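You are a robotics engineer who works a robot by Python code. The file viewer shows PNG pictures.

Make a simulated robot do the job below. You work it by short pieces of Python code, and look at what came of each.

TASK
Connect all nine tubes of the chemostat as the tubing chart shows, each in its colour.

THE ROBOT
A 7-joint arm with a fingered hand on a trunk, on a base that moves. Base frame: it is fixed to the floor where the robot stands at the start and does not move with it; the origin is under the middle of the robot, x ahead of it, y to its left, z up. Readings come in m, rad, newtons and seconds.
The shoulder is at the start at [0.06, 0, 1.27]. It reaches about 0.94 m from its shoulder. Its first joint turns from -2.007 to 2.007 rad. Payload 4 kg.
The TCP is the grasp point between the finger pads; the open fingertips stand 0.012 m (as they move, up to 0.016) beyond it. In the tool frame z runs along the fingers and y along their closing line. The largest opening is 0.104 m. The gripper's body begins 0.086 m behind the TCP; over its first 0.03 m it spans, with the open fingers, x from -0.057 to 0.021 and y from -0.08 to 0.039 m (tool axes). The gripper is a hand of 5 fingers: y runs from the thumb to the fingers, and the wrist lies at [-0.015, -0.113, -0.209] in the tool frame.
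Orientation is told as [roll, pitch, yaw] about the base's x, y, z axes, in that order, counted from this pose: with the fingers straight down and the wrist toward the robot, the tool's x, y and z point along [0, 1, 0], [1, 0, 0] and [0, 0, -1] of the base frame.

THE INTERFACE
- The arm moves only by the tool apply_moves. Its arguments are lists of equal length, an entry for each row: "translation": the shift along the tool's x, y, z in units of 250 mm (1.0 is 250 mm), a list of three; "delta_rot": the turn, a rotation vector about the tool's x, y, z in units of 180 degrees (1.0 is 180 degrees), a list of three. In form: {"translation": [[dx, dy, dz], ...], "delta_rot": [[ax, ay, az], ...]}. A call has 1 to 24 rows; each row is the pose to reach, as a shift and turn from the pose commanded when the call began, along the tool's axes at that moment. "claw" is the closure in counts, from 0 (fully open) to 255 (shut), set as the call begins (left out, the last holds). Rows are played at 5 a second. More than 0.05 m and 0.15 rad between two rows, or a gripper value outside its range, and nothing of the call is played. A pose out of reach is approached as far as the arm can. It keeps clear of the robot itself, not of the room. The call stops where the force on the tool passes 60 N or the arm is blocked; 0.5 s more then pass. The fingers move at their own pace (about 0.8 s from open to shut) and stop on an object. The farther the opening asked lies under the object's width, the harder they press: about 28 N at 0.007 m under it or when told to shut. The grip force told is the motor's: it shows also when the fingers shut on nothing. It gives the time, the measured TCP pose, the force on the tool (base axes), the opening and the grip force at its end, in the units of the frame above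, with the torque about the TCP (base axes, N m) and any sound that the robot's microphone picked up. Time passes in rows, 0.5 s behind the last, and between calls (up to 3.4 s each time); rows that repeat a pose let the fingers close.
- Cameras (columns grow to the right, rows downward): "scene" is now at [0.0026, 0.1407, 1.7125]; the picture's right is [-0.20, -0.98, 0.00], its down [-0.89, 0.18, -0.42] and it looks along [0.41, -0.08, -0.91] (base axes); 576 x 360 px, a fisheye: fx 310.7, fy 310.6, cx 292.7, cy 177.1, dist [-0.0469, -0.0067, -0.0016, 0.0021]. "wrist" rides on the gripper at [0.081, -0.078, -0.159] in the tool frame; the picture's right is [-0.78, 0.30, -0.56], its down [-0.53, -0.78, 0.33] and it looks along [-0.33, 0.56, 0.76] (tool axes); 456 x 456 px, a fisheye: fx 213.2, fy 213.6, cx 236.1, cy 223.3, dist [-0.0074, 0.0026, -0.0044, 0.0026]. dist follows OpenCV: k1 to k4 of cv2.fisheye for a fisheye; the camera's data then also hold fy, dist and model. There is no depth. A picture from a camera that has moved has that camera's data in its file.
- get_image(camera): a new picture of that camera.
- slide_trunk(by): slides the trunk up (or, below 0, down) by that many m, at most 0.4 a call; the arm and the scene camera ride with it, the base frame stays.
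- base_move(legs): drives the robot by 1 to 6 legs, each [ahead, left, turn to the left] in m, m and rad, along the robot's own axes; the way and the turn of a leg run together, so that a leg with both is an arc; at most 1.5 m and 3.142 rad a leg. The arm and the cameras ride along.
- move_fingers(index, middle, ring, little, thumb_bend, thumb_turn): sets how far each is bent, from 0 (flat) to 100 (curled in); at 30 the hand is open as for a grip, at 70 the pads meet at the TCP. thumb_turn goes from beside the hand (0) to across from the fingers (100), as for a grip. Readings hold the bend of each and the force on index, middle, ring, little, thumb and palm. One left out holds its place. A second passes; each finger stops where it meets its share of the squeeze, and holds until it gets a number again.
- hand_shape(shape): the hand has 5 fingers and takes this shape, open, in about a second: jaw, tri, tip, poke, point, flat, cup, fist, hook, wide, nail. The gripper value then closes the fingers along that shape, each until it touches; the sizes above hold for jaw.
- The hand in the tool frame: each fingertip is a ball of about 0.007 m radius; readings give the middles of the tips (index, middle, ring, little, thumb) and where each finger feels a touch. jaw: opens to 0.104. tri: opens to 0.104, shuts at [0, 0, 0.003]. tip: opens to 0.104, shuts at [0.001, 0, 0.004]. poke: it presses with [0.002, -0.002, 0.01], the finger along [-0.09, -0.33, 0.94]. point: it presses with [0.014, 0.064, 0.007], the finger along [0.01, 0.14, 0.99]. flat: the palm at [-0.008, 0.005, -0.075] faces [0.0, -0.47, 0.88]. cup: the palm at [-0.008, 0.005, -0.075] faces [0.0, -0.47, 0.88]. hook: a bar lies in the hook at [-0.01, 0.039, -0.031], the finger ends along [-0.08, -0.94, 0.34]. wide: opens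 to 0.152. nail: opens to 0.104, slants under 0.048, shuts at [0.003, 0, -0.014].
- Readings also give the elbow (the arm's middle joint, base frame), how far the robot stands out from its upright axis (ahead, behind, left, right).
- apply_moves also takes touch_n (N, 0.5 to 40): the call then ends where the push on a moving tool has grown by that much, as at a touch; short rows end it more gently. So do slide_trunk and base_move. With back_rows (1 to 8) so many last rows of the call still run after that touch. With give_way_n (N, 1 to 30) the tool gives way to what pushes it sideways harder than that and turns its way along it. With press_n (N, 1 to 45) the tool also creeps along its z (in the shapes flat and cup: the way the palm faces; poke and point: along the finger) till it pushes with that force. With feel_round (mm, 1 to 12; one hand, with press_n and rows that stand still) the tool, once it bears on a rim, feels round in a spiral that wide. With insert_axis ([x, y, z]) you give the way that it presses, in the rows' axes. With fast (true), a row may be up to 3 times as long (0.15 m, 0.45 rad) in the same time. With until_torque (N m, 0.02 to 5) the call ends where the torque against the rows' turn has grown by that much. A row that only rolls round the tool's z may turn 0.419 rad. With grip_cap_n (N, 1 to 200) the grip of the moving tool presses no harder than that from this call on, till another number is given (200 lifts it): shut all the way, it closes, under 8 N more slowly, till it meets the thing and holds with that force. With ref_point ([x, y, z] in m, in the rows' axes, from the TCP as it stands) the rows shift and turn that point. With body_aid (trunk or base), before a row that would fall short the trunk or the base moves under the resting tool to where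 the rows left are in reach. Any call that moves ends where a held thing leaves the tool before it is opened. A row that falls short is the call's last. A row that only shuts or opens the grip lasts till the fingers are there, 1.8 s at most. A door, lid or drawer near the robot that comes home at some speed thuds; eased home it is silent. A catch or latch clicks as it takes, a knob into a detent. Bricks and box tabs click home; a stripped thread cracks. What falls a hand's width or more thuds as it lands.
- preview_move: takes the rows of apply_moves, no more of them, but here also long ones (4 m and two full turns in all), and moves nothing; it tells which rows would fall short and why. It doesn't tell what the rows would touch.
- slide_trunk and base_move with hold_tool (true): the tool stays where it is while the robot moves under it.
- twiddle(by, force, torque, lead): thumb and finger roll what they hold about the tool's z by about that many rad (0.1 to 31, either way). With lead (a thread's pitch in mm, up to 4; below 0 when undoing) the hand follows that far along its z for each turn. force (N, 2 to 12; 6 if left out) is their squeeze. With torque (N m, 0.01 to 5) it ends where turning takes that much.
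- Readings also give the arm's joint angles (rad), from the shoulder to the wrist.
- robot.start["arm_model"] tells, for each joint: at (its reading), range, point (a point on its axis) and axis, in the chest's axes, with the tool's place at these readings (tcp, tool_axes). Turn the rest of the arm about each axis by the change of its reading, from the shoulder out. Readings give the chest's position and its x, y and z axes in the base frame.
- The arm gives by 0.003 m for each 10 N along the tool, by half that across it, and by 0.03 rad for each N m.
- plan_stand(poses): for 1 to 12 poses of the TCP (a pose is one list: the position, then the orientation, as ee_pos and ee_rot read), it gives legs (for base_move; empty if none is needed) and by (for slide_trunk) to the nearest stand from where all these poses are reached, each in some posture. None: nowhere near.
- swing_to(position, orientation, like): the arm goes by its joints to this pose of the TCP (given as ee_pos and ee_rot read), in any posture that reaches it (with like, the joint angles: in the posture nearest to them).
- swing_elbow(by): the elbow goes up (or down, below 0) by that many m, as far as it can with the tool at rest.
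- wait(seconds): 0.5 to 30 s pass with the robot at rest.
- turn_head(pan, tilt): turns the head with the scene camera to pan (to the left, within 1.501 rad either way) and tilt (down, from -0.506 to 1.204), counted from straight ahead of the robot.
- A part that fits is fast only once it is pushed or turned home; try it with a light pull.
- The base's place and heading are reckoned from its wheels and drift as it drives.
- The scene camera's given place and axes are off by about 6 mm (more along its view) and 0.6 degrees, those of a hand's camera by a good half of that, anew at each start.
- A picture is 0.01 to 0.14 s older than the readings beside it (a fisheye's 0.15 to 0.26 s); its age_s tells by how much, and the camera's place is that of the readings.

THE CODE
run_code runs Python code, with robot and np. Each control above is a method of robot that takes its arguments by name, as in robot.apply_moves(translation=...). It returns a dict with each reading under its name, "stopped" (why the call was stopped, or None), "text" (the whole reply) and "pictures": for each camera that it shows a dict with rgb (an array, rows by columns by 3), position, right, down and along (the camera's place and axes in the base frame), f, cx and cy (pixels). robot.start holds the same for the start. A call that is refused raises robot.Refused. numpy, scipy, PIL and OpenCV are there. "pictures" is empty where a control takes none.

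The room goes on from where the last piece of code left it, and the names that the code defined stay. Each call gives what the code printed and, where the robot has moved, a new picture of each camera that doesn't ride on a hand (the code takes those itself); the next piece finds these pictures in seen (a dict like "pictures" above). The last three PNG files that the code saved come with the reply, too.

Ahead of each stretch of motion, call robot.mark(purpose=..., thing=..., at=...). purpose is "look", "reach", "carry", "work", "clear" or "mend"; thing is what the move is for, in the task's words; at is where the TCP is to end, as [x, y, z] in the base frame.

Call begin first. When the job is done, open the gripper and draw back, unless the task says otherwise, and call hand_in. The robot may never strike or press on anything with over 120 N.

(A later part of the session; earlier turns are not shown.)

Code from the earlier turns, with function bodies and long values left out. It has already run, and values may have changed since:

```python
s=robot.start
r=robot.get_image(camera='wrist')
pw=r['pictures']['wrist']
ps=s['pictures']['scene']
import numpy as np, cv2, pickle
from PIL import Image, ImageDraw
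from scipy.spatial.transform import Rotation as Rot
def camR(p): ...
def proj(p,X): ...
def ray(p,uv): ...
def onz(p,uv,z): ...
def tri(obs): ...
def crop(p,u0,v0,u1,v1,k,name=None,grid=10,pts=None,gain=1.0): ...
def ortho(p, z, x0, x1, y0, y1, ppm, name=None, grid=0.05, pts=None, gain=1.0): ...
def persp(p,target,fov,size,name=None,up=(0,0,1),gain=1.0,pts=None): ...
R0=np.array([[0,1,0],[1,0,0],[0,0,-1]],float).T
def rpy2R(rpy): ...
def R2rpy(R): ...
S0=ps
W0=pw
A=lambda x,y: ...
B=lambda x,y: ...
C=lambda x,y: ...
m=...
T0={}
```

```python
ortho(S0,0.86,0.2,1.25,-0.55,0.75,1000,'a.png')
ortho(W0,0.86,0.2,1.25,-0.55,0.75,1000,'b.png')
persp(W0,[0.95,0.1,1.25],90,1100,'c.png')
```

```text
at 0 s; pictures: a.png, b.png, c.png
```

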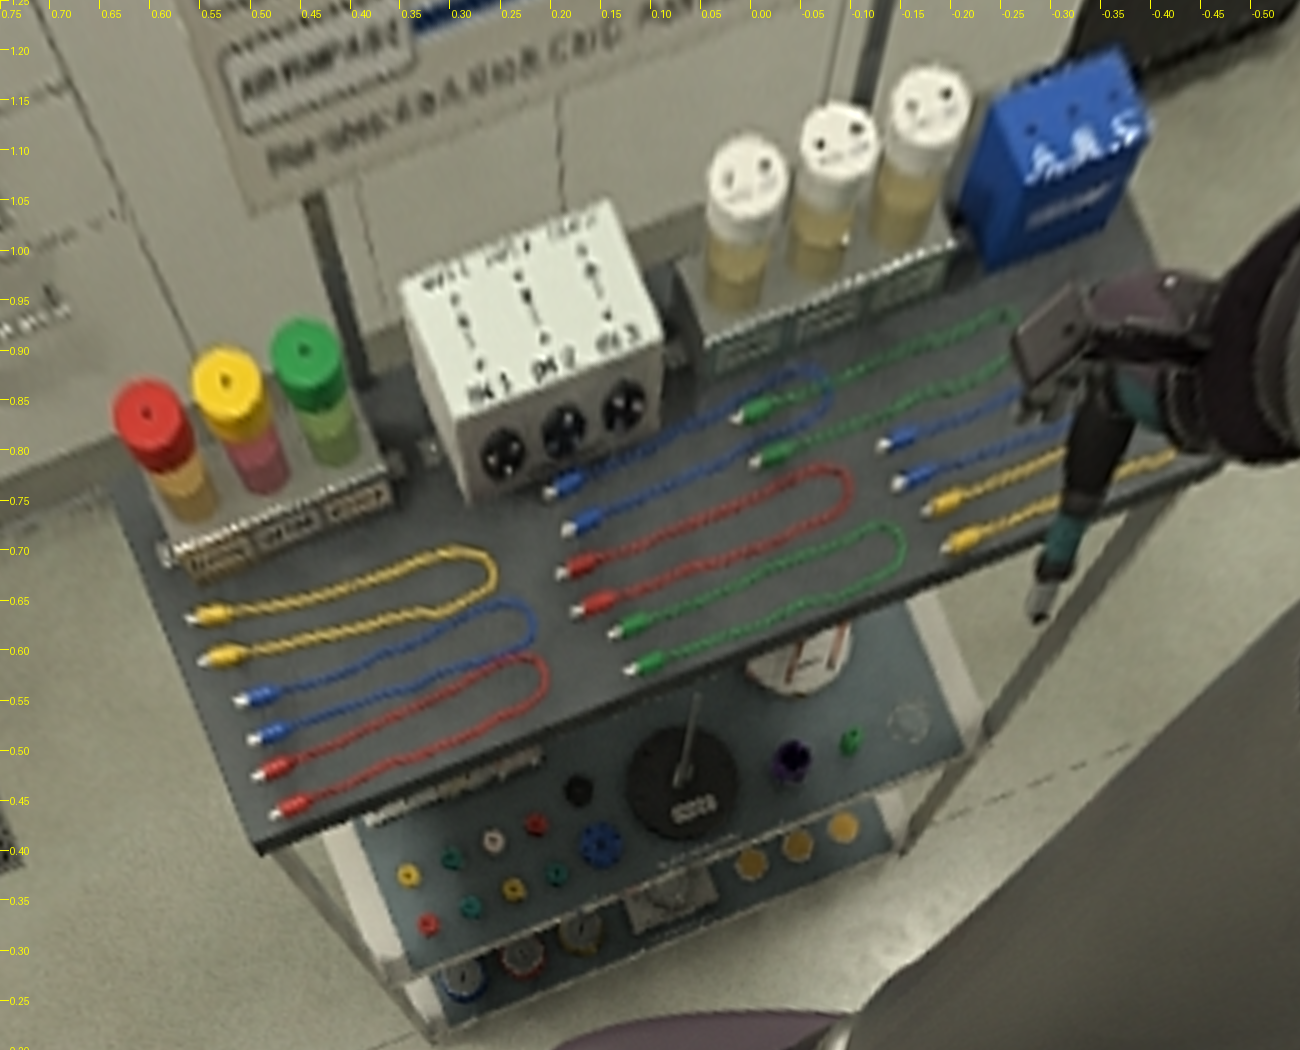

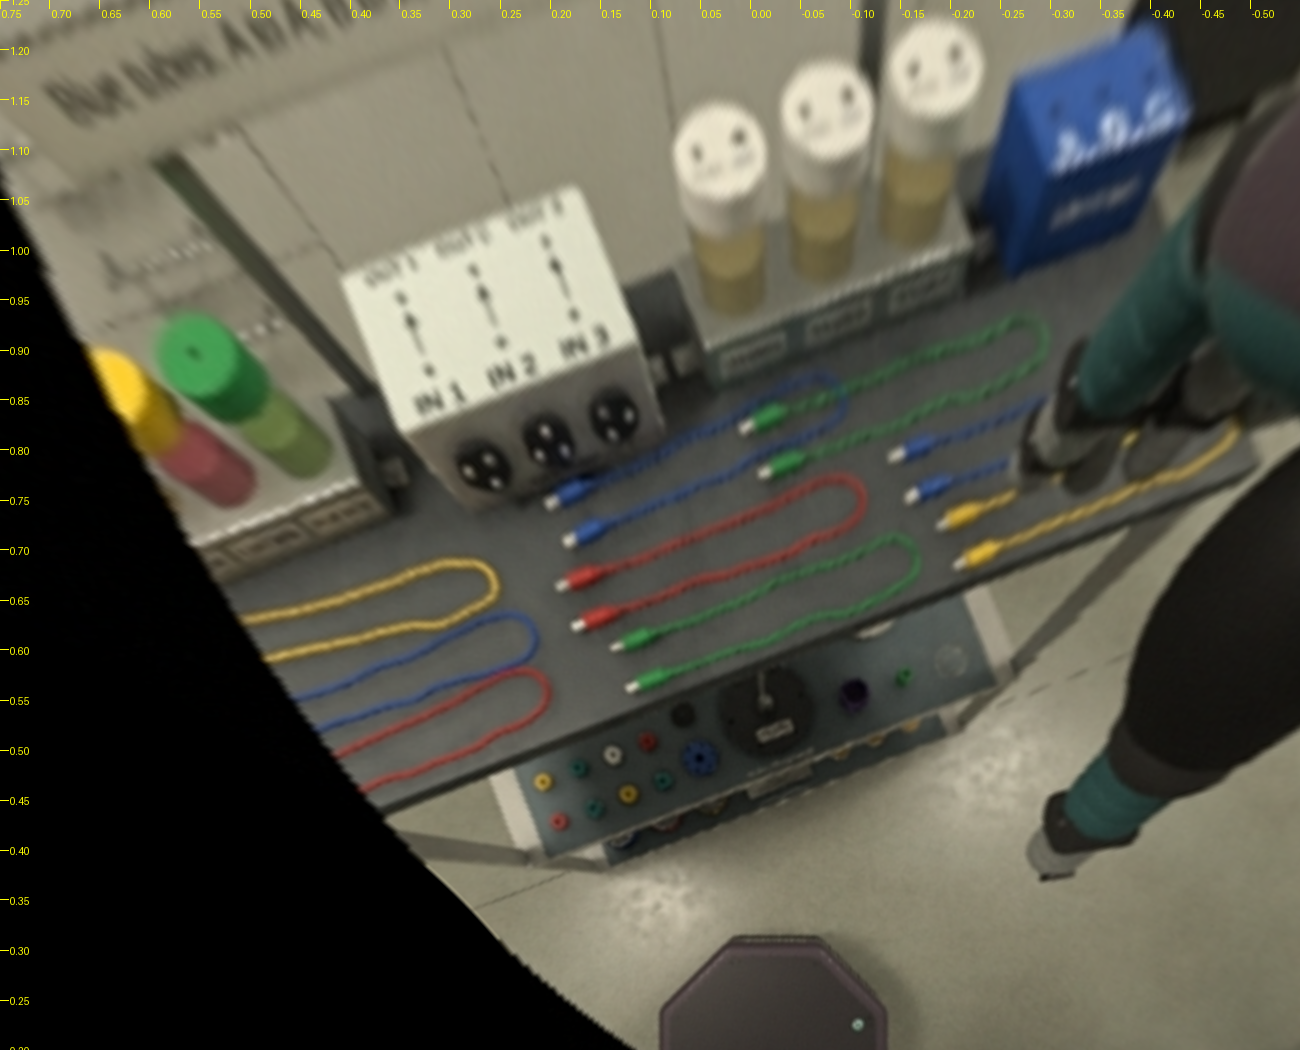

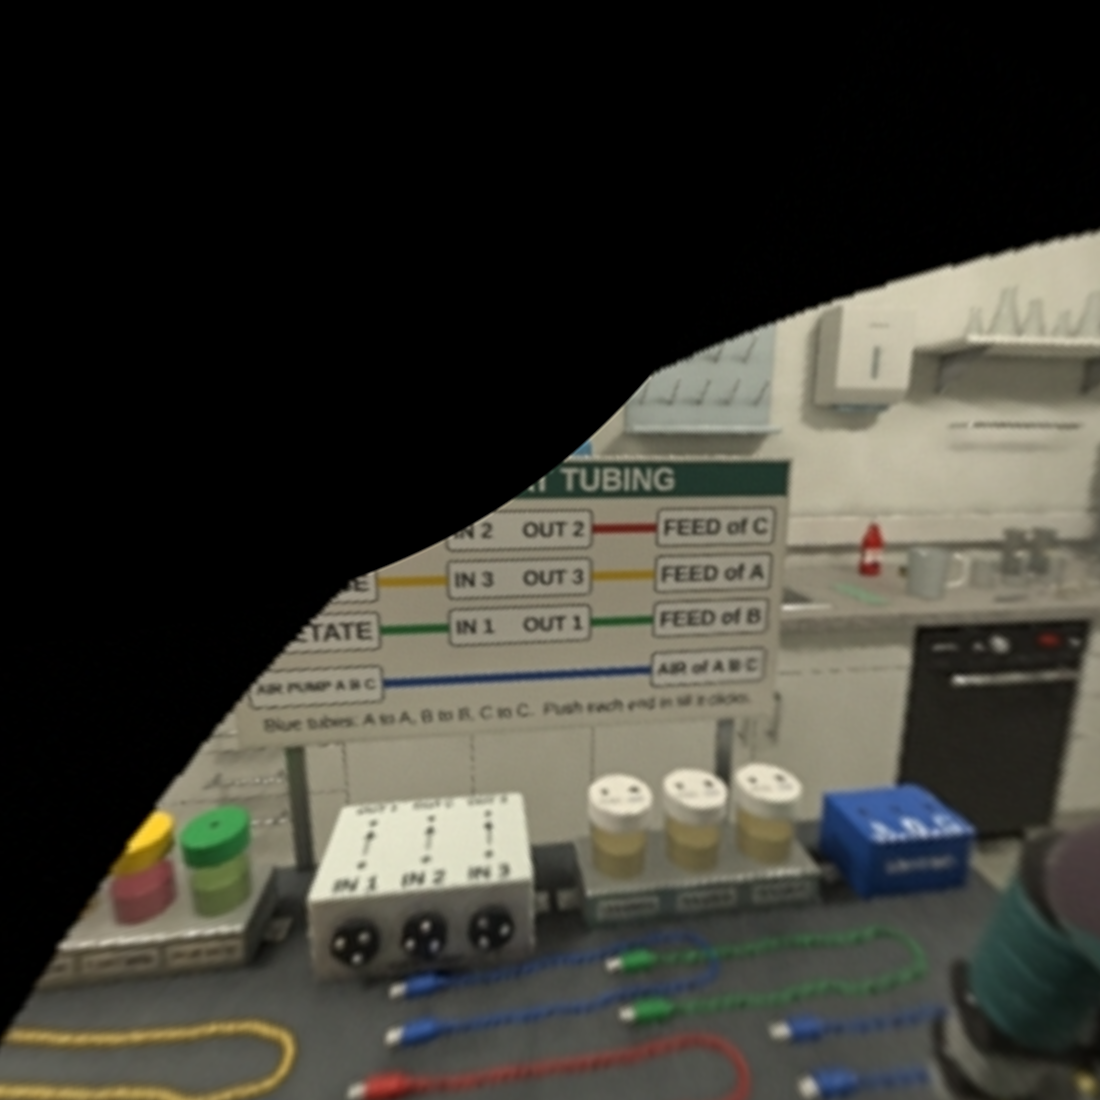

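```python
open('/workdir/runs/start0/k.py','w').write('''
AM=robot.start['arm_model']
Q0=np.array(AM['at']); QR=np.array(AM['range']); AP=np.array(AM['point']); AX=np.array(AM['axis']); AX/=np.linalg.norm(AX,axis=1)[:,None]
TCP0=np.array(AM['tcp']); TR0=np.array(AM['tool_axes']).T
def rod(a,t):
    K=np.array([[0,-a[2],a[1]],[a[2],0,-a[0]],[-a[1],a[0],0]]); return np.eye(3)+np.sin(t)*K+(1-np.cos(t))*K@K
def fk(q):
    R=np.eye(3); t=np.zeros(3); P=[];Ax=[]
    for i in range(7):
        P.append(R@AP[i]+t); Ax.append(R@AX[i])
        Ri=rod(AX[i],q[i]-Q0[i]); ti=AP[i]-Ri@AP[i]
        t=R@ti+t; R=R@Ri
    return R@TCP0+t,R@TR0,np.array(P),np.array(Ax)
def ik(p,R,q,it=60,null=0.1):
    q=np.array(q,float); mid=QR.mean(1); half=(QR[:,1]-QR[:,0])/2
    for k in range(it):
        pp,RR,P,Ax=fk(q)
        e=np.r_[p-pp,0.3*Rot.from_matrix(R@RR.T).as_rotvec()]
        J=np.vstack([np.cross(Ax,pp-P).T,0.3*Ax.T])
        Ji=J.T@np.linalg.inv(J@J.T+1e-4*np.eye(6))
        g=-((q-mid)/half)**5/half
        dq=Ji@e+(np.eye(7)-Ji@J)@g*(null if k<it-8 else 0)
        n=np.abs(dq).max()
        if n>0.3: dq*=0.3/n
        q=np.clip(q+dq,QR[:,0],QR[:,1])
    pp,RR,P,Ax=fk(q)
    return q,np.linalg.norm(p-pp)+0.3*np.linalg.norm(Rot.from_matrix(R@RR.T).as_rotvec()),P
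def Rpick(az,th):
    # az: azimuth of the plug tip direction; th: tilt
    d=np.array([np.cos(az),np.sin(az),0]); up=np.array([0,0,1.])
    x=np.cos(th)*d+np.sin(th)*up; z=np.sin(th)*d-np.cos(th)*up
    return np.array([x,np.cross(z,x),z]).T
def Rins(az,th):
    # az: azimuth of horizontal finger direction
    e=np.array([np.cos(az),np.sin(az),0]); d=np.array([0,0,-1.])
    x=np.cos(th)*d-np.sin(th)*e; z=np.sin(th)*d+np.cos(th)*e
    return np.array([x,np.cross(z,x),z]).T
''')
exec(open('/workdir/runs/start0/k.py').read())
a0=0.377
def uv_(x,y): return (x*np.cos(a0)+y*np.sin(a0), -x*np.sin(a0)+y*np.cos(a0))
tips={'y1a':(0.632,0.56),'y1b':(0.59,0.547),'b1a':(0.55,0.51),'b1b':(0.511,0.497),'r1a':(0.475,0.493),'r1b':(0.437,0.475),'b2a':(0.757,0.2),'b2b':(0.72,0.183),'r2a':(0.677,0.19),'r2b':(0.638,0.173),'g1a':(0.617,0.137),'g1b':(0.58,0.122),'g2a':(0.83,0.015),'g2b':(0.788,-0.005),'b3a':(0.803,-0.132),'b3b':(0.765,-0.147),'y2a':(0.738,-0.176),'y2b':(0.703,-0.195)}
for k,v in tips.items(): print(k,np.round(uv_(*v),3))
for k in T0: 
    if k[0] not in 'brgy' or k=='botG': print(k,np.round(uv_(*T0[k][:2]),3))
th=np.radians(30)
for (bu,bv,cz) in [(0.17,-0.25,1.27),(0.17,-0.25,1.15),(0.2,-0.3,1.1)]:
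    print('stand',bu,bv,cz)
    for nm,(u,v) in {'r1b':(0.58,0.26),'y1a':(0.79,0.26),'g1b':(0.58,-0.12),'b2a':(0.78,-0.11),'y2b':(0.58,-0.46),'g2a':(0.78,-0.31)}.items():
        q,e,P=ik(np.array([u-bu,v-bv,0.865-cz]),Rpick(np.pi/2,th),Q0); print(' pick',nm,np.round(q,2),round(e,4),np.round(P[3]+[0,0,cz],2))
    for nm,(u,v) in {'glu':(0.86,0.25),'IN2':(0.83,-0.115),'OUT3':(0.9,-0.18),'B':(0.9,-0.43),'airC':(0.89,-0.73)}.items():
        for az in [-40,0,30]:
            q,e,P=ik(np.array([u-bu,v-bv,0.98-cz]),Rins(np.radians(az),th),Q0+np.array([0,0.3,0,0,0,0,-0.5])); print(' ins',nm,az,np.round(q,2),round(e,4),np.round(P[3]+[0,0,cz],2))
```

```text
y1a [0.794 0.288]
y1b [0.75  0.291]
b1a [0.699 0.272]
b1b [0.658 0.274]
r1a [0.623 0.284]
r1b [0.581 0.281]
b2a [ 0.777 -0.093]
b2b [ 0.737 -0.095]
r2a [ 0.699 -0.073]
r2b [ 0.657 -0.074]
g1a [ 0.624 -0.1  ]
g1b [ 0.584 -0.1  ]
g2a [ 0.777 -0.292]
g2b [ 0.731 -0.295]
b3a [ 0.698 -0.418]
b3b [ 0.657 -0.418]
y2a [ 0.621 -0.435]
y2b [ 0.582 -0.44 ]
botG [0.852 0.091]
IN1 [ 0.828 -0.053]
IN2 [ 0.833 -0.116]
IN3 [ 0.842 -0.18 ]
OUT3 [ 0.907 -0.18 ]
AL [ 0.897 -0.318]
AR [ 0.9   -0.355]
BL [ 0.907 -0.414]
BR [ 0.924 -0.46 ]
CL [ 0.921 -0.517]
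CR [ 0.933 -0.56 ]
airA [ 0.892 -0.645]
airB [ 0.852 -0.652]
stand 0.17 -0.25 1.27
 pick r1b [-0.45  1.54  0.8   1.49  0.6  -0.9  -0.32] 0.0 [0.37 0.15 1.28]
 pick y1a [-0.43  1.63  0.72  0.84  1.07 -0.4  -0.93] 0.0 [0.38 0.14 1.25]
 pick g1b [-0.16  1.27 -0.08  2.15  2.71  1.1  -2.44] 0.0 [0.39 0.05 1.37]
 pick b2a [-0.07  1.27 -0.02  1.57  2.38  0.57 -2.07] 0.0 [0.39 0.02 1.37]
 pick y2b [ 0.9   1.25 -0.05  1.69  1.46  0.86 -2.1 ] 0.0 [ 0.27 -0.26  1.38]
 pick g2a [ 0.58  1.33  0.27  1.44  1.56  0.46 -1.86] 0.0 [ 0.34 -0.19  1.35]
 ins glu -40 [-0.87  1.73  0.25  0.18  1.56 -0.83 -2.72] 0.0 [0.28 0.26 1.21]
 ins glu 0 [-0.43  1.46  0.6   0.94  0.18 -0.36 -2.03] 0.0 [0.37 0.15 1.31]
 ins glu 30 [-0.14  1.76  1.31  0.79 -0.34  0.3  -2.53] 0.0 [0.4  0.05 1.21]
 ins IN2 -40 [ 0.02  1.2   0.5   1.71  0.38 -1.01 -1.82] 0.0 [ 0.38 -0.01  1.4 ]
 ins IN2 0 [ 0.72  1.56  1.04  1.7  -0.44 -0.27 -2.3 ] 0.0 [ 0.32 -0.23  1.27]
 ins IN2 30 [ 0.78  1.69  1.2   1.39 -0.23  0.55 -2.87] 0.0 [ 0.31 -0.24  1.23]
 ins OUT3 -40 [ 0.17  1.25  0.52  1.53  0.25 -0.81 -1.87] 0.0 [ 0.39 -0.06  1.38]
 ins OUT3 0 [ 0.78  1.68  1.18  1.43 -0.4   0.04 -2.48] 0.0 [ 0.31 -0.25  1.23]
 ins OUT3 30 [ 0.7   1.73  1.27  1.01 -0.24  0.85 -2.91] 0.0 [ 0.32 -0.22  1.21]
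 ins B -40 [ 0.9   1.44  0.87  1.47 -0.26 -0.44 -2.08] 0.0 [ 0.28 -0.27  1.31]
 ins B 0 [ 1.06  1.72  1.25  1.07 -0.2   0.64 -2.85] 0.0 [ 0.23 -0.3   1.22]
 ins B 30 [ 0.54  1.85  0.63  0.03  0.49  1.71 -3.  ] 0.1056 [ 0.35 -0.17  1.17]
 ins airC -40 [ 1.06  1.67  1.01  0.62  0.3   0.47 -2.89] 0.0 [ 0.23 -0.3   1.23]
 ins airC 0 [ 0.72  2.14  0.45  0.03  0.88  2.   -2.44] 0.741 [ 0.28 -0.19  1.08]
 ins airC 30 [ 0.54  2.29  0.51  0.03  0.84  2.01 -2.31] 0.9434 [ 0.28 -0.13  1.04]
stand 0.17 -0.25 1.15
 pick r1b [-0.58  1.1   0.6   1.66  0.93 -0.73 -0.24] 0.0 [0.32 0.17 1.31]
 pick y1a [-0.6   1.25  0.24  1.05  1.69 -0.22 -1.03] 0.0 [0.33 0.19 1.26]
 pick g1b [-0.2   0.83 -0.14  2.37  2.6   0.91 -2.29] 0.0 [0.31 0.05 1.39]
 pick b2a [-0.    0.95  0.06  1.74  2.2   0.43 -1.91] 0.0 [0.34 0.   1.35]
 pick y2b [ 0.85  0.92 -0.11  1.86  1.34  0.93 -1.9 ] 0.0 [ 0.24 -0.21  1.36]
 pick g2a [ 0.52  1.01  0.18  1.61  1.45  0.53 -1.58] 0.0 [ 0.32 -0.15  1.34]
 ins glu -40 [-0.91  1.4  -0.07  0.51  1.9  -0.8  -2.74] 0.0 [0.27 0.27 1.21]
 ins glu 0 [-0.47  1.17  0.47  1.07  0.48 -0.27 -2.12] 0.0 [0.35 0.15 1.29]
 ins glu 30 [-0.13  1.41  1.03  0.93  0.1   0.29 -2.54] 0.0 [0.4  0.05 1.21]
 ins IN2 -40 [-0.07  0.83  0.4   1.82  0.59 -0.8  -1.82] 0.0 [0.32 0.02 1.39]
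 ins IN2 0 [ 0.75  1.25  1.13  1.81 -0.09 -0.21 -2.38] 0.0 [ 0.3  -0.23  1.26]
 ins IN2 30 [ 0.8   1.39  1.22  1.5  -0.03  0.57 -2.79] 0.0 [ 0.3  -0.25  1.21]
 ins OUT3 -40 [ 0.09  0.91  0.41  1.64  0.44 -0.63 -1.84] 0.0 [ 0.33 -0.03  1.37]
 ins OUT3 0 [ 0.78  1.33  1.15  1.54 -0.    0.06 -2.56] 0.0 [ 0.3  -0.24  1.23]
 ins OUT3 30 [ 0.7   1.41  1.13  1.13  0.08  0.85 -2.88] 0.0 [ 0.32 -0.22  1.21]
 ins B -40 [ 0.91  1.14  0.89  1.58  0.01 -0.34 -2.13] 0.0 [ 0.25 -0.25  1.3 ]
 ins B 0 [ 1.06  1.38  1.1   1.19  0.14  0.65 -2.85] 0.0 [ 0.23 -0.3   1.22]
 ins B 30 [ 0.73  1.52  0.89  0.42  0.24  1.55 -3.  ] 0.0069 [ 0.32 -0.23  1.17]
 ins airC -40 [ 1.04  1.35  0.71  0.79  0.65  0.49 -2.85] 0.0 [ 0.23 -0.3   1.23]
 ins airC 0 [ 0.76  1.95  0.38  0.03  0.88  1.94 -2.43] 0.6115 [ 0.29 -0.22  1.02]
 ins airC 30 [ 0.55  2.15  0.5   0.03  0.87  2.01 -2.2 ] 0.8979 [ 0.31 -0.15  0.96]
stand 0.2 -0.3 1.1
 pick r1b [-0.72  1.01  0.59  1.58  1.2  -0.73 -0.39] 0.0 [0.28 0.2  1.29]
 pick y1a [-1.15  1.29 -0.74  1.02  1.14  0.31  0.36] 0.0 [0.2  0.31 1.2 ]
 pick g1b [-0.5   0.62 -0.21  2.49  2.76  0.8  -2.19] 0.0 [0.24 0.1  1.39]
 pick b2a [-0.23  0.79 -0.07  1.86  2.27  0.43 -1.8 ] 0.0 [0.3  0.06 1.35]
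 pick y2b [ 0.8   0.71 -0.15  2.09  1.37  0.93 -1.93] 0.0 [ 0.22 -0.16  1.37]
 pick g2a [ 0.48  0.82  0.22  1.81  1.57  0.47 -1.63] 0.0 [ 0.29 -0.12  1.34]
 ins glu -40 [-1.05  1.58 -1.68  0.16  0.63  0.94  0.  ] 0.0 [0.23 0.3  1.1 ]
 ins glu 0 [-0.7   1.07  0.19  1.02  0.87 -0.18 -2.23] 0.0 [0.29 0.2  1.27]
 ins glu 30 [-0.28  1.26  0.86  0.93  0.31  0.26 -2.51] 0.0 [0.38 0.09 1.21]
 ins IN2 -40 [-0.43  0.66  0.11  1.85  0.84 -0.68 -1.8 ] 0.0 [0.25 0.09 1.38]
 ins IN2 0 [-1.12  1.39 -1.43  1.91  2.62  1.41 -2.95] 0.0 [0.21 0.31 1.17]
 ins IN2 30 [ 0.76  1.23  1.22  1.64  0.12  0.45 -2.77] 0.0 [ 0.3  -0.23  1.22]
 ins OUT3 -40 [-0.22  0.73  0.14  1.71  0.63 -0.55 -1.76] 0.0 [0.29 0.05 1.36]
 ins OUT3 0 [ 0.73  1.15  1.15  1.68  0.13 -0.05 -2.51] 0.0 [ 0.3  -0.21  1.24]
 ins OUT3 30 [ 0.71  1.25  1.13  1.33  0.18  0.72 -2.84] 0.0 [ 0.31 -0.22  1.21]
 ins B -40 [ 0.86  0.92  0.87  1.75  0.14 -0.41 -2.06] 0.0 [ 0.24 -0.21  1.31]
 ins B 0 [ 1.12  1.23  1.14  1.44  0.2   0.51 -2.8 ] 0.0 [ 0.2  -0.3   1.22]
 ins B 30 [ 0.91  1.34  1.05  0.89  0.15  1.3  -2.95] 0.0 [ 0.27 -0.27  1.18]
 ins airC -40 [ 1.21  1.2   0.91  1.15  0.5   0.31 -2.78] 0.0 [ 0.18 -0.3   1.23]
 ins airC 0 [ 0.85  1.65  0.34  0.03  0.82  1.64 -2.75] 0.1401 [ 0.29 -0.26  1.07]
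 ins airC 30 [ 0.62  1.99  0.48  0.03  0.83  2.01 -2.43] 0.6635 [ 0.32 -0.19  0.96]
at 0 s; pictures: none, as the robot has not moved
```

```python
LOG=[]   # (tag, camera, picture, readings)
ST={}
def note_state(r):
    if 'ee_pos' in r: ST.update({k:v for k,v in r.items() if k not in('pictures','text')})
    return r
def snap(tag,cams=('scene','wrist')):
    out={}
    for c in cams:
        r=robot.get_image(camera=c); p=r['pictures'][c]; p=dict(p); p['cam']=c; p['tag']=tag; p['st']=dict(ST)
        LOG.append(p); out[c]=p
    return out
note_state(robot.start)
robot.mark(purpose='look',thing='tubing chart and chemostat')
r=note_state(robot.turn_head(pan=-0.05,tilt=0.78))
P1=snap('head',('scene',))
robot.mark(purpose='reach',thing='tubes of the chemostat',at=[0.775,-0.217,1.06])
r=note_state(robot.base_move(legs=[[0.265,-0.318,0.381]])); print(r['text'])
P2=snap('stand')
```

```text
time: 4.0
ee_pos: [0.773, -0.2063, 1.2065]
ee_rot: [-0.003, 0.002, 0.391]
contact_force: [0.4, -0.4, -0.5]
torque: [0.01, -0.02, 0.0]
width: 0.1034
grasp_force: 0.0
shape: jaw
bend: [30.0, 30.0, 30.0, 30.0, 30.0, 97.0]
finger forces: [0.0, 0.1, 0.1, 0.1, 0.0, 0.1]
fingertips: [[0.0061, 0.0582, 0.0038], [-0.0104, 0.0586, 0.0042], [-0.0276, 0.0586, -0.0009], [-0.0425, 0.058, -0.0192], [0.0005, -0.0585, 0.0025]]
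joint angles: [0.377, 0.054, -0.117, 2.136, 0.703, 0.464, -1.052]
elbow: [0.3899, -0.2337, 1.6223]
trunk travel left (down, up): [-0.85, 0.14]
robot x, y, heading: [0.319, -0.2569, 0.392]
stands out: [0.518, 0.276, 0.276, 0.276]
chest position: [0.3164, -0.2545, 1.2696]
chest axes: [[0.9243, 0.3817, -0.0004], [-0.3817, 0.9243, -0.0009], [0.0, 0.001, 1.0]]
head pan, tilt: [-0.052, 0.782]
at 4 s; pictures: scene
```

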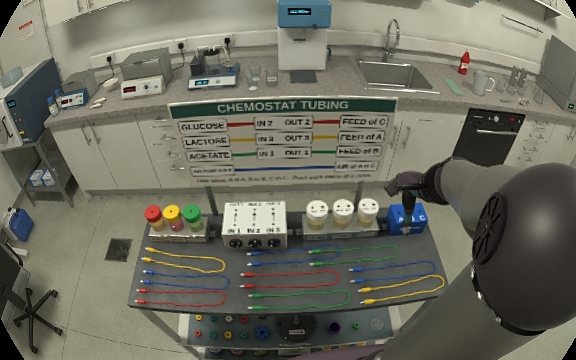

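```python
crop(P2['scene'],120,90,460,320,4,'a.png',grid=20)
crop(P2['wrist'],0,0,456,456,2.6,'b.png',grid=20)
persp(P2['wrist'],[0.98,-0.08,0.93],50,(1300,800),'c.png')
print({k:v for k,v in P2['scene'].items() if k not in('rgb','st')})
```

```text
{'position': array([ 0.2829, -0.1083,  1.7394]), 'right': array([ 0.3333, -0.9428,  0.0009]), 'down': array([-0.6639, -0.2353, -0.7098]), 'along': array([ 0.6695,  0.2359, -0.7044]), 'f': 310.7, 'cx': 292.7, 'cy': 177.1, 'fy': 310.6, 'dist': array([-0.0469, -0.0067, -0.0016,  0.0021]), 'model': 'fisheye', 'age_s': 0.211, 'cam': 'scene', 'tag': 'stand'}
at 4 s; pictures: a.png, b.png, c.png
```

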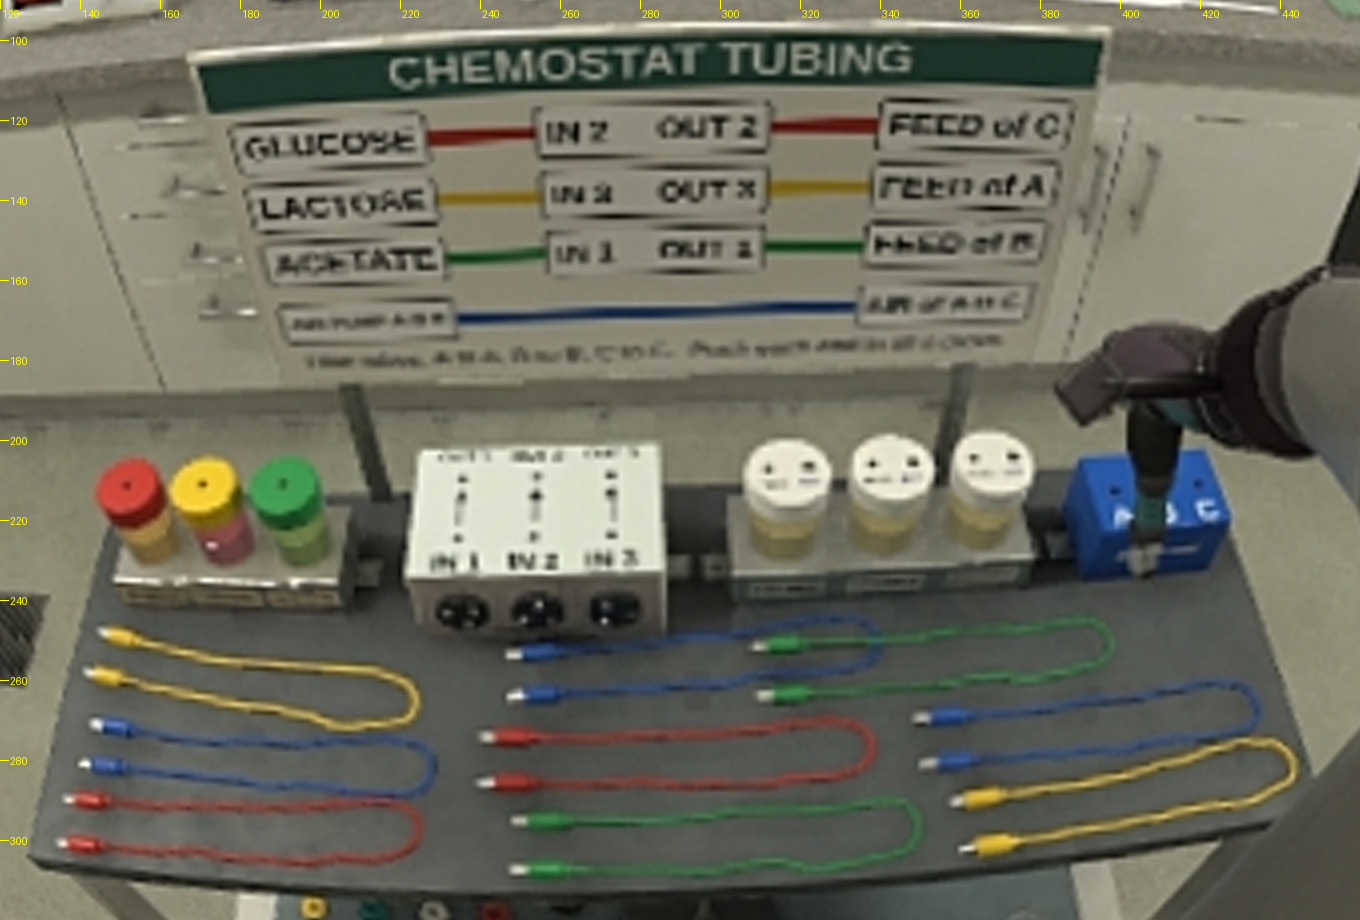

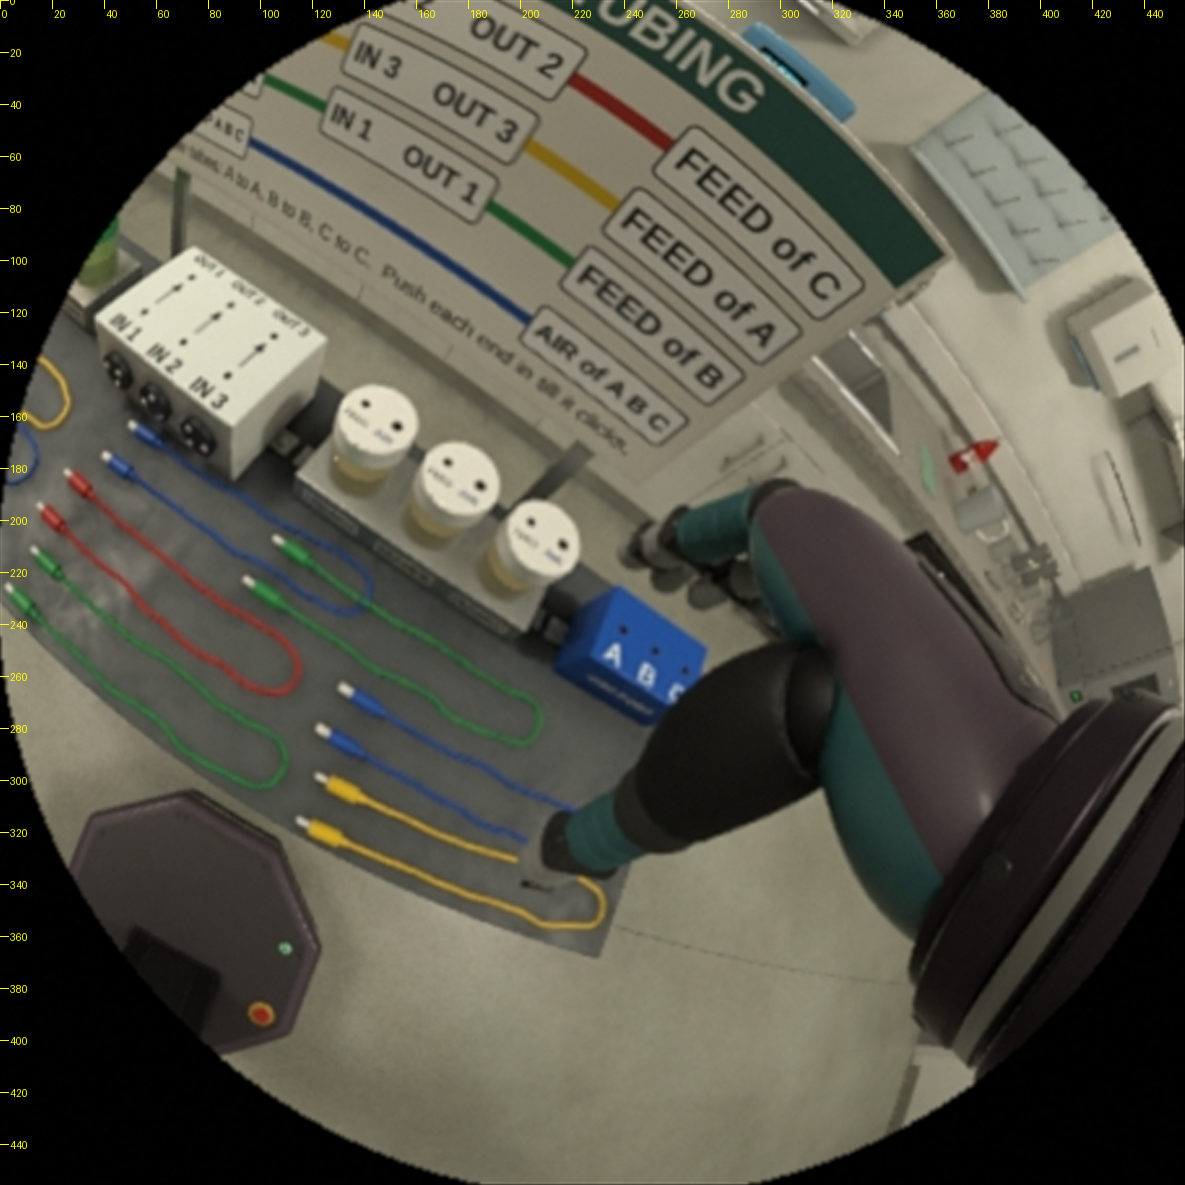

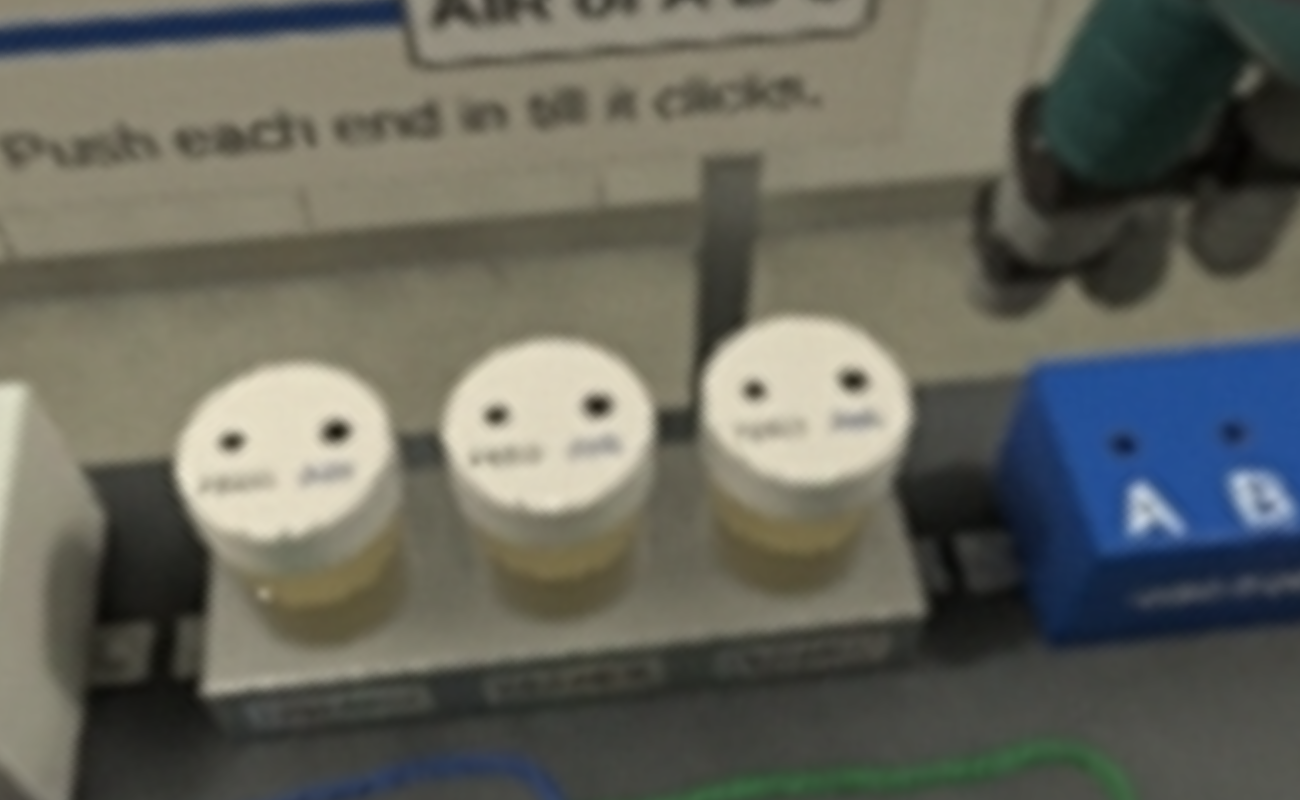

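```python
r=note_state(robot.slide_trunk(by=-0.14)); print(r['text'])
P3=snap('low')
r=note_state(robot.hand_shape(shape='tip')); print(r['text'])
P4=snap('tip')
crop(P4['wrist'],0,0,456,456,2.6,'b.png',grid=20)
crop(P4['scene'],100,130,480,320,3.6,'a.png',grid=20)
```

```text
time: 6.1
ee_pos: [0.7741, -0.2073, 1.0682]
ee_rot: [-0.003, -0.002, 0.392]
contact_force: [-0.4, -0.5, -0.3]
torque: [-0.01, -0.01, 0.0]
width: 0.1034
grasp_force: 0.0
shape: jaw
bend: [30.0, 30.0, 30.0, 30.0, 30.0, 97.0]
finger forces: [0.1, 0.0, 0.1, 0.0, 0.1, 0.1]
fingertips: [[0.0061, 0.0582, 0.0038], [-0.0104, 0.0586, 0.0042], [-0.0276, 0.0586, -0.0009], [-0.0425, 0.058, -0.0192], [0.0005, -0.0585, 0.0025]]
joint angles: [0.391, 0.052, -0.103, 2.135, 0.698, 0.466, -1.047]
elbow: [0.3913, -0.2354, 1.4755]
trunk travel left (down, up): [-0.71, 0.28]
robot x, y, heading: [0.3192, -0.2571, 0.392]
stands out: [0.518, 0.276, 0.276, 0.276]
chest position: [0.317, -0.2563, 1.1292]
chest axes: [[0.9243, 0.3817, -0.0007], [-0.3817, 0.9243, -0.0003], [0.0005, 0.0006, 1.0]]
head pan, tilt: [-0.052, 0.782]
time: 7.0
ee_pos: [0.7728, -0.2072, 1.0664]
ee_rot: [0.0, 0.003, 0.392]
contact_force: [0.2, -0.6, -0.1]
torque: [0.02, 0.02, 0.01]
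width: 0.0981
grasp_force: 0.2
shape: tip
bend: [31.0, 90.0, 92.0, 92.0, 33.0, 97.0]
finger forces: [0.1, 0.1, 0.1, 0.1, 0.0, 0.0]
fingertips: [[0.0007, 0.0579, 0.0026], [-0.0089, -0.0044, -0.0419], [-0.0262, -0.0084, -0.0498], [-0.0374, -0.0097, -0.055], [0.0005, -0.0585, 0.0025]]
joint angles: [0.391, 0.054, -0.103, 2.138, 0.703, 0.463, -1.051]
elbow: [0.3916, -0.2337, 1.4798]
trunk travel left (down, up): [-0.71, 0.28]
robot x, y, heading: [0.3192, -0.2571, 0.392]
stands out: [0.509, 0.276, 0.276, 0.276]
chest position: [0.3171, -0.2563, 1.1296]
chest axes: [[0.9243, 0.3817, -0.0007], [-0.3817, 0.9243, -0.0003], [0.0005, 0.0005, 1.0]]
head pan, tilt: [-0.052, 0.782]
at 8 s; pictures: scene, b.png, a.png
```

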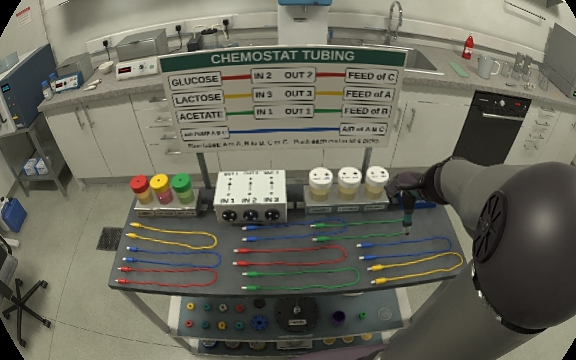

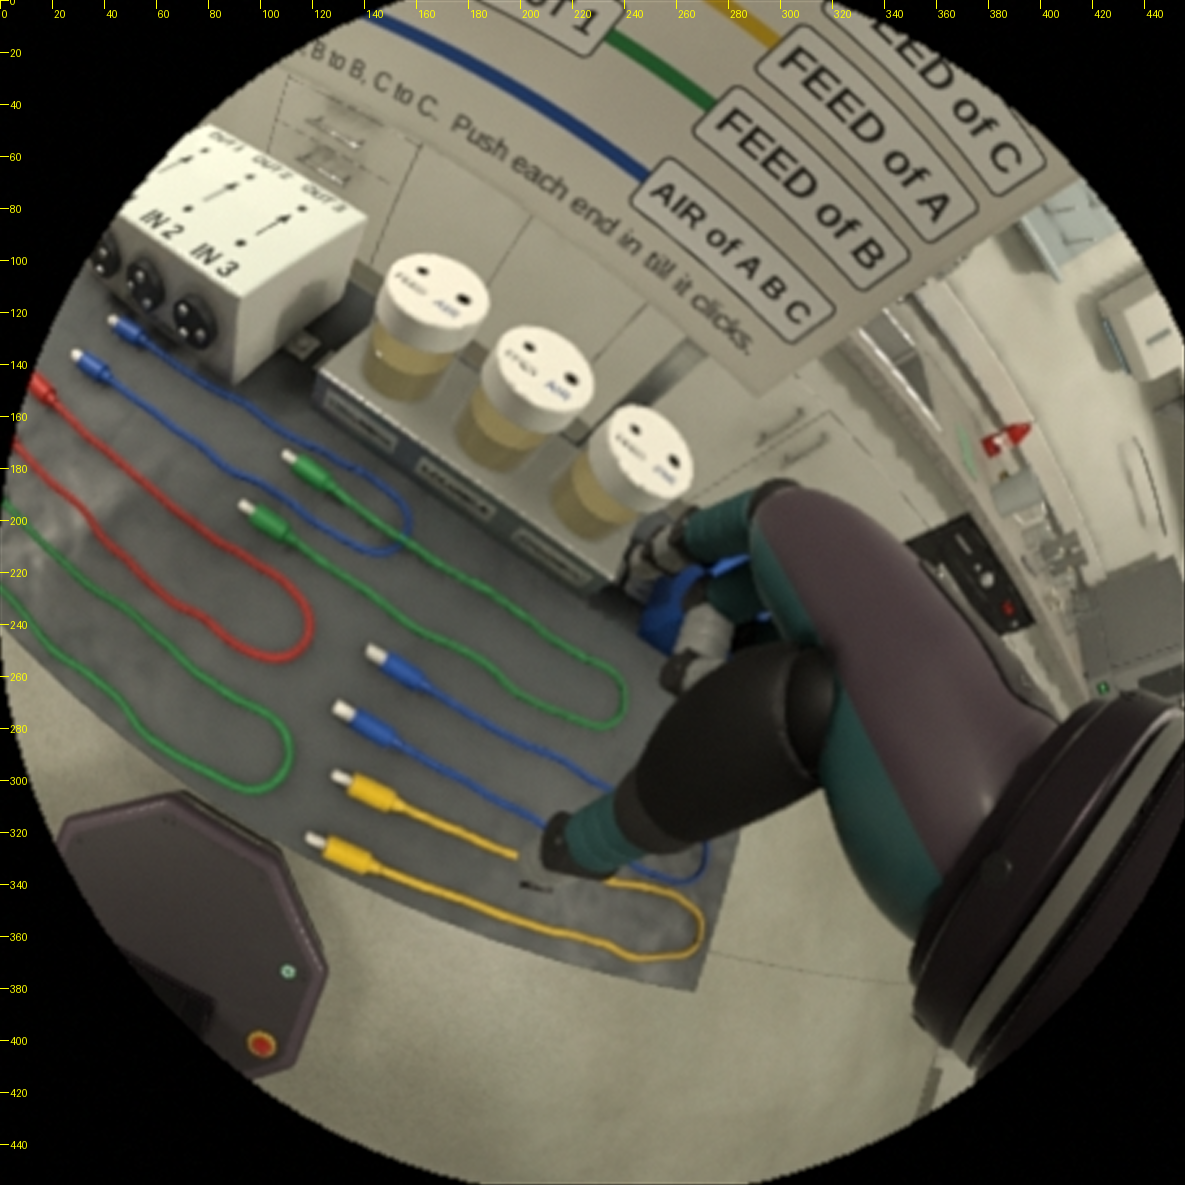

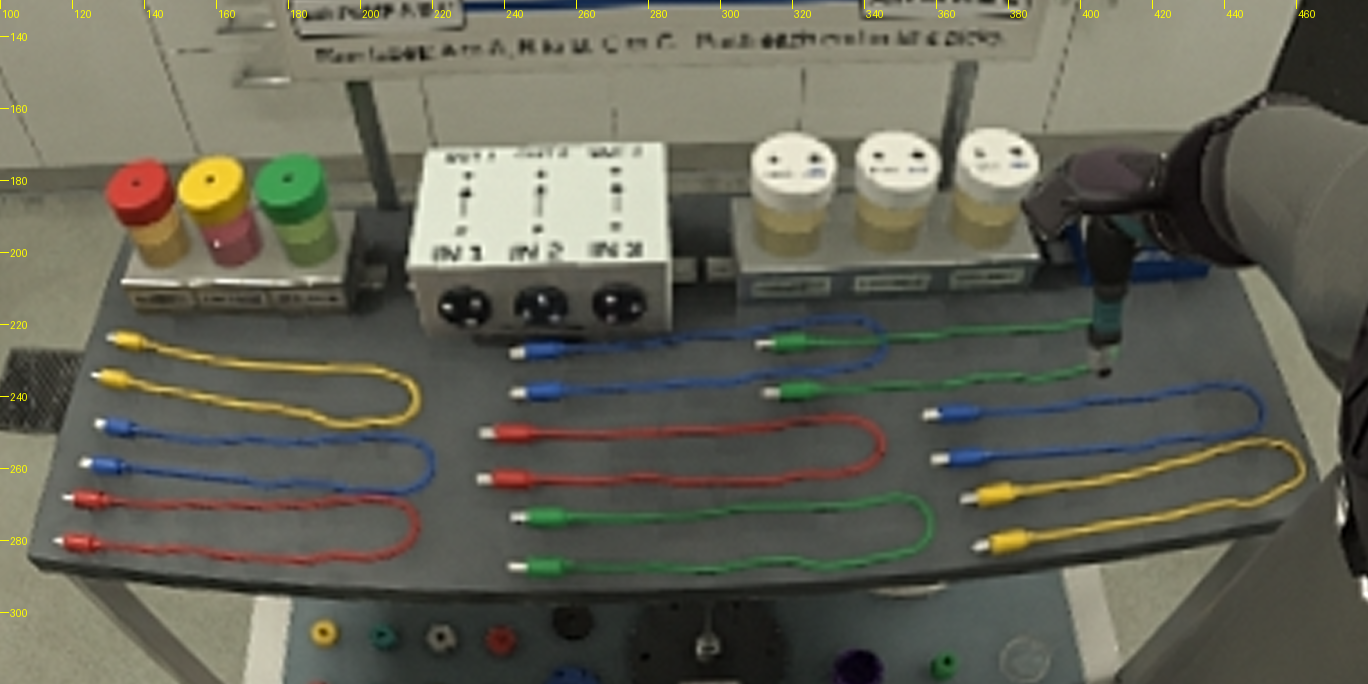

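```python
for i,p in enumerate(LOG):
    st=p['st']; R=rpy2R(st['ee_rot']); 
    print(i,p['cam'],p['tag'],p['position'], (np.array(p['position'])-st['ee_pos'])@R if p['cam']=='wrist' else '', (camR(p).T@R).round(4).ravel() if p['cam']=='wrist' else '')
crop(P3['wrist'],20,30,320,350,4,'a.png',grid=10)
crop(P3['scene'],110,160,290,300,7.5,'b.png',grid=10)
crop(P3['scene'],290,160,470,300,7.5,'c.png',grid=10)
```

```text
0 scene head [0.0268 0.1489 1.7395]  
1 scene stand [ 0.2829 -0.1083  1.7394]  
2 wrist stand [ 0.6687 -0.1601  1.3647] [ 0.082  -0.0791 -0.1583] [-0.7771  0.2968 -0.555  -0.5346 -0.7766  0.3332 -0.3321  0.5556  0.7622]
3 scene low [ 0.2838 -0.1093  1.5994]  
4 wrist low [ 0.6695 -0.1622  1.225 ] [ 0.0812 -0.0791 -0.1572] [-0.7764  0.2954 -0.5567 -0.5339 -0.7777  0.3319 -0.3349  0.5549  0.7615]
5 scene tip [ 0.2839 -0.1093  1.5998]  
6 wrist tip [ 0.6713 -0.161   1.2247] [ 0.0815 -0.0766 -0.1581] [-0.776   0.2955 -0.5572 -0.5355 -0.7755  0.3344 -0.3333  0.5579  0.76  ]
at 8 s; pictures: a.png, b.png, c.png
```

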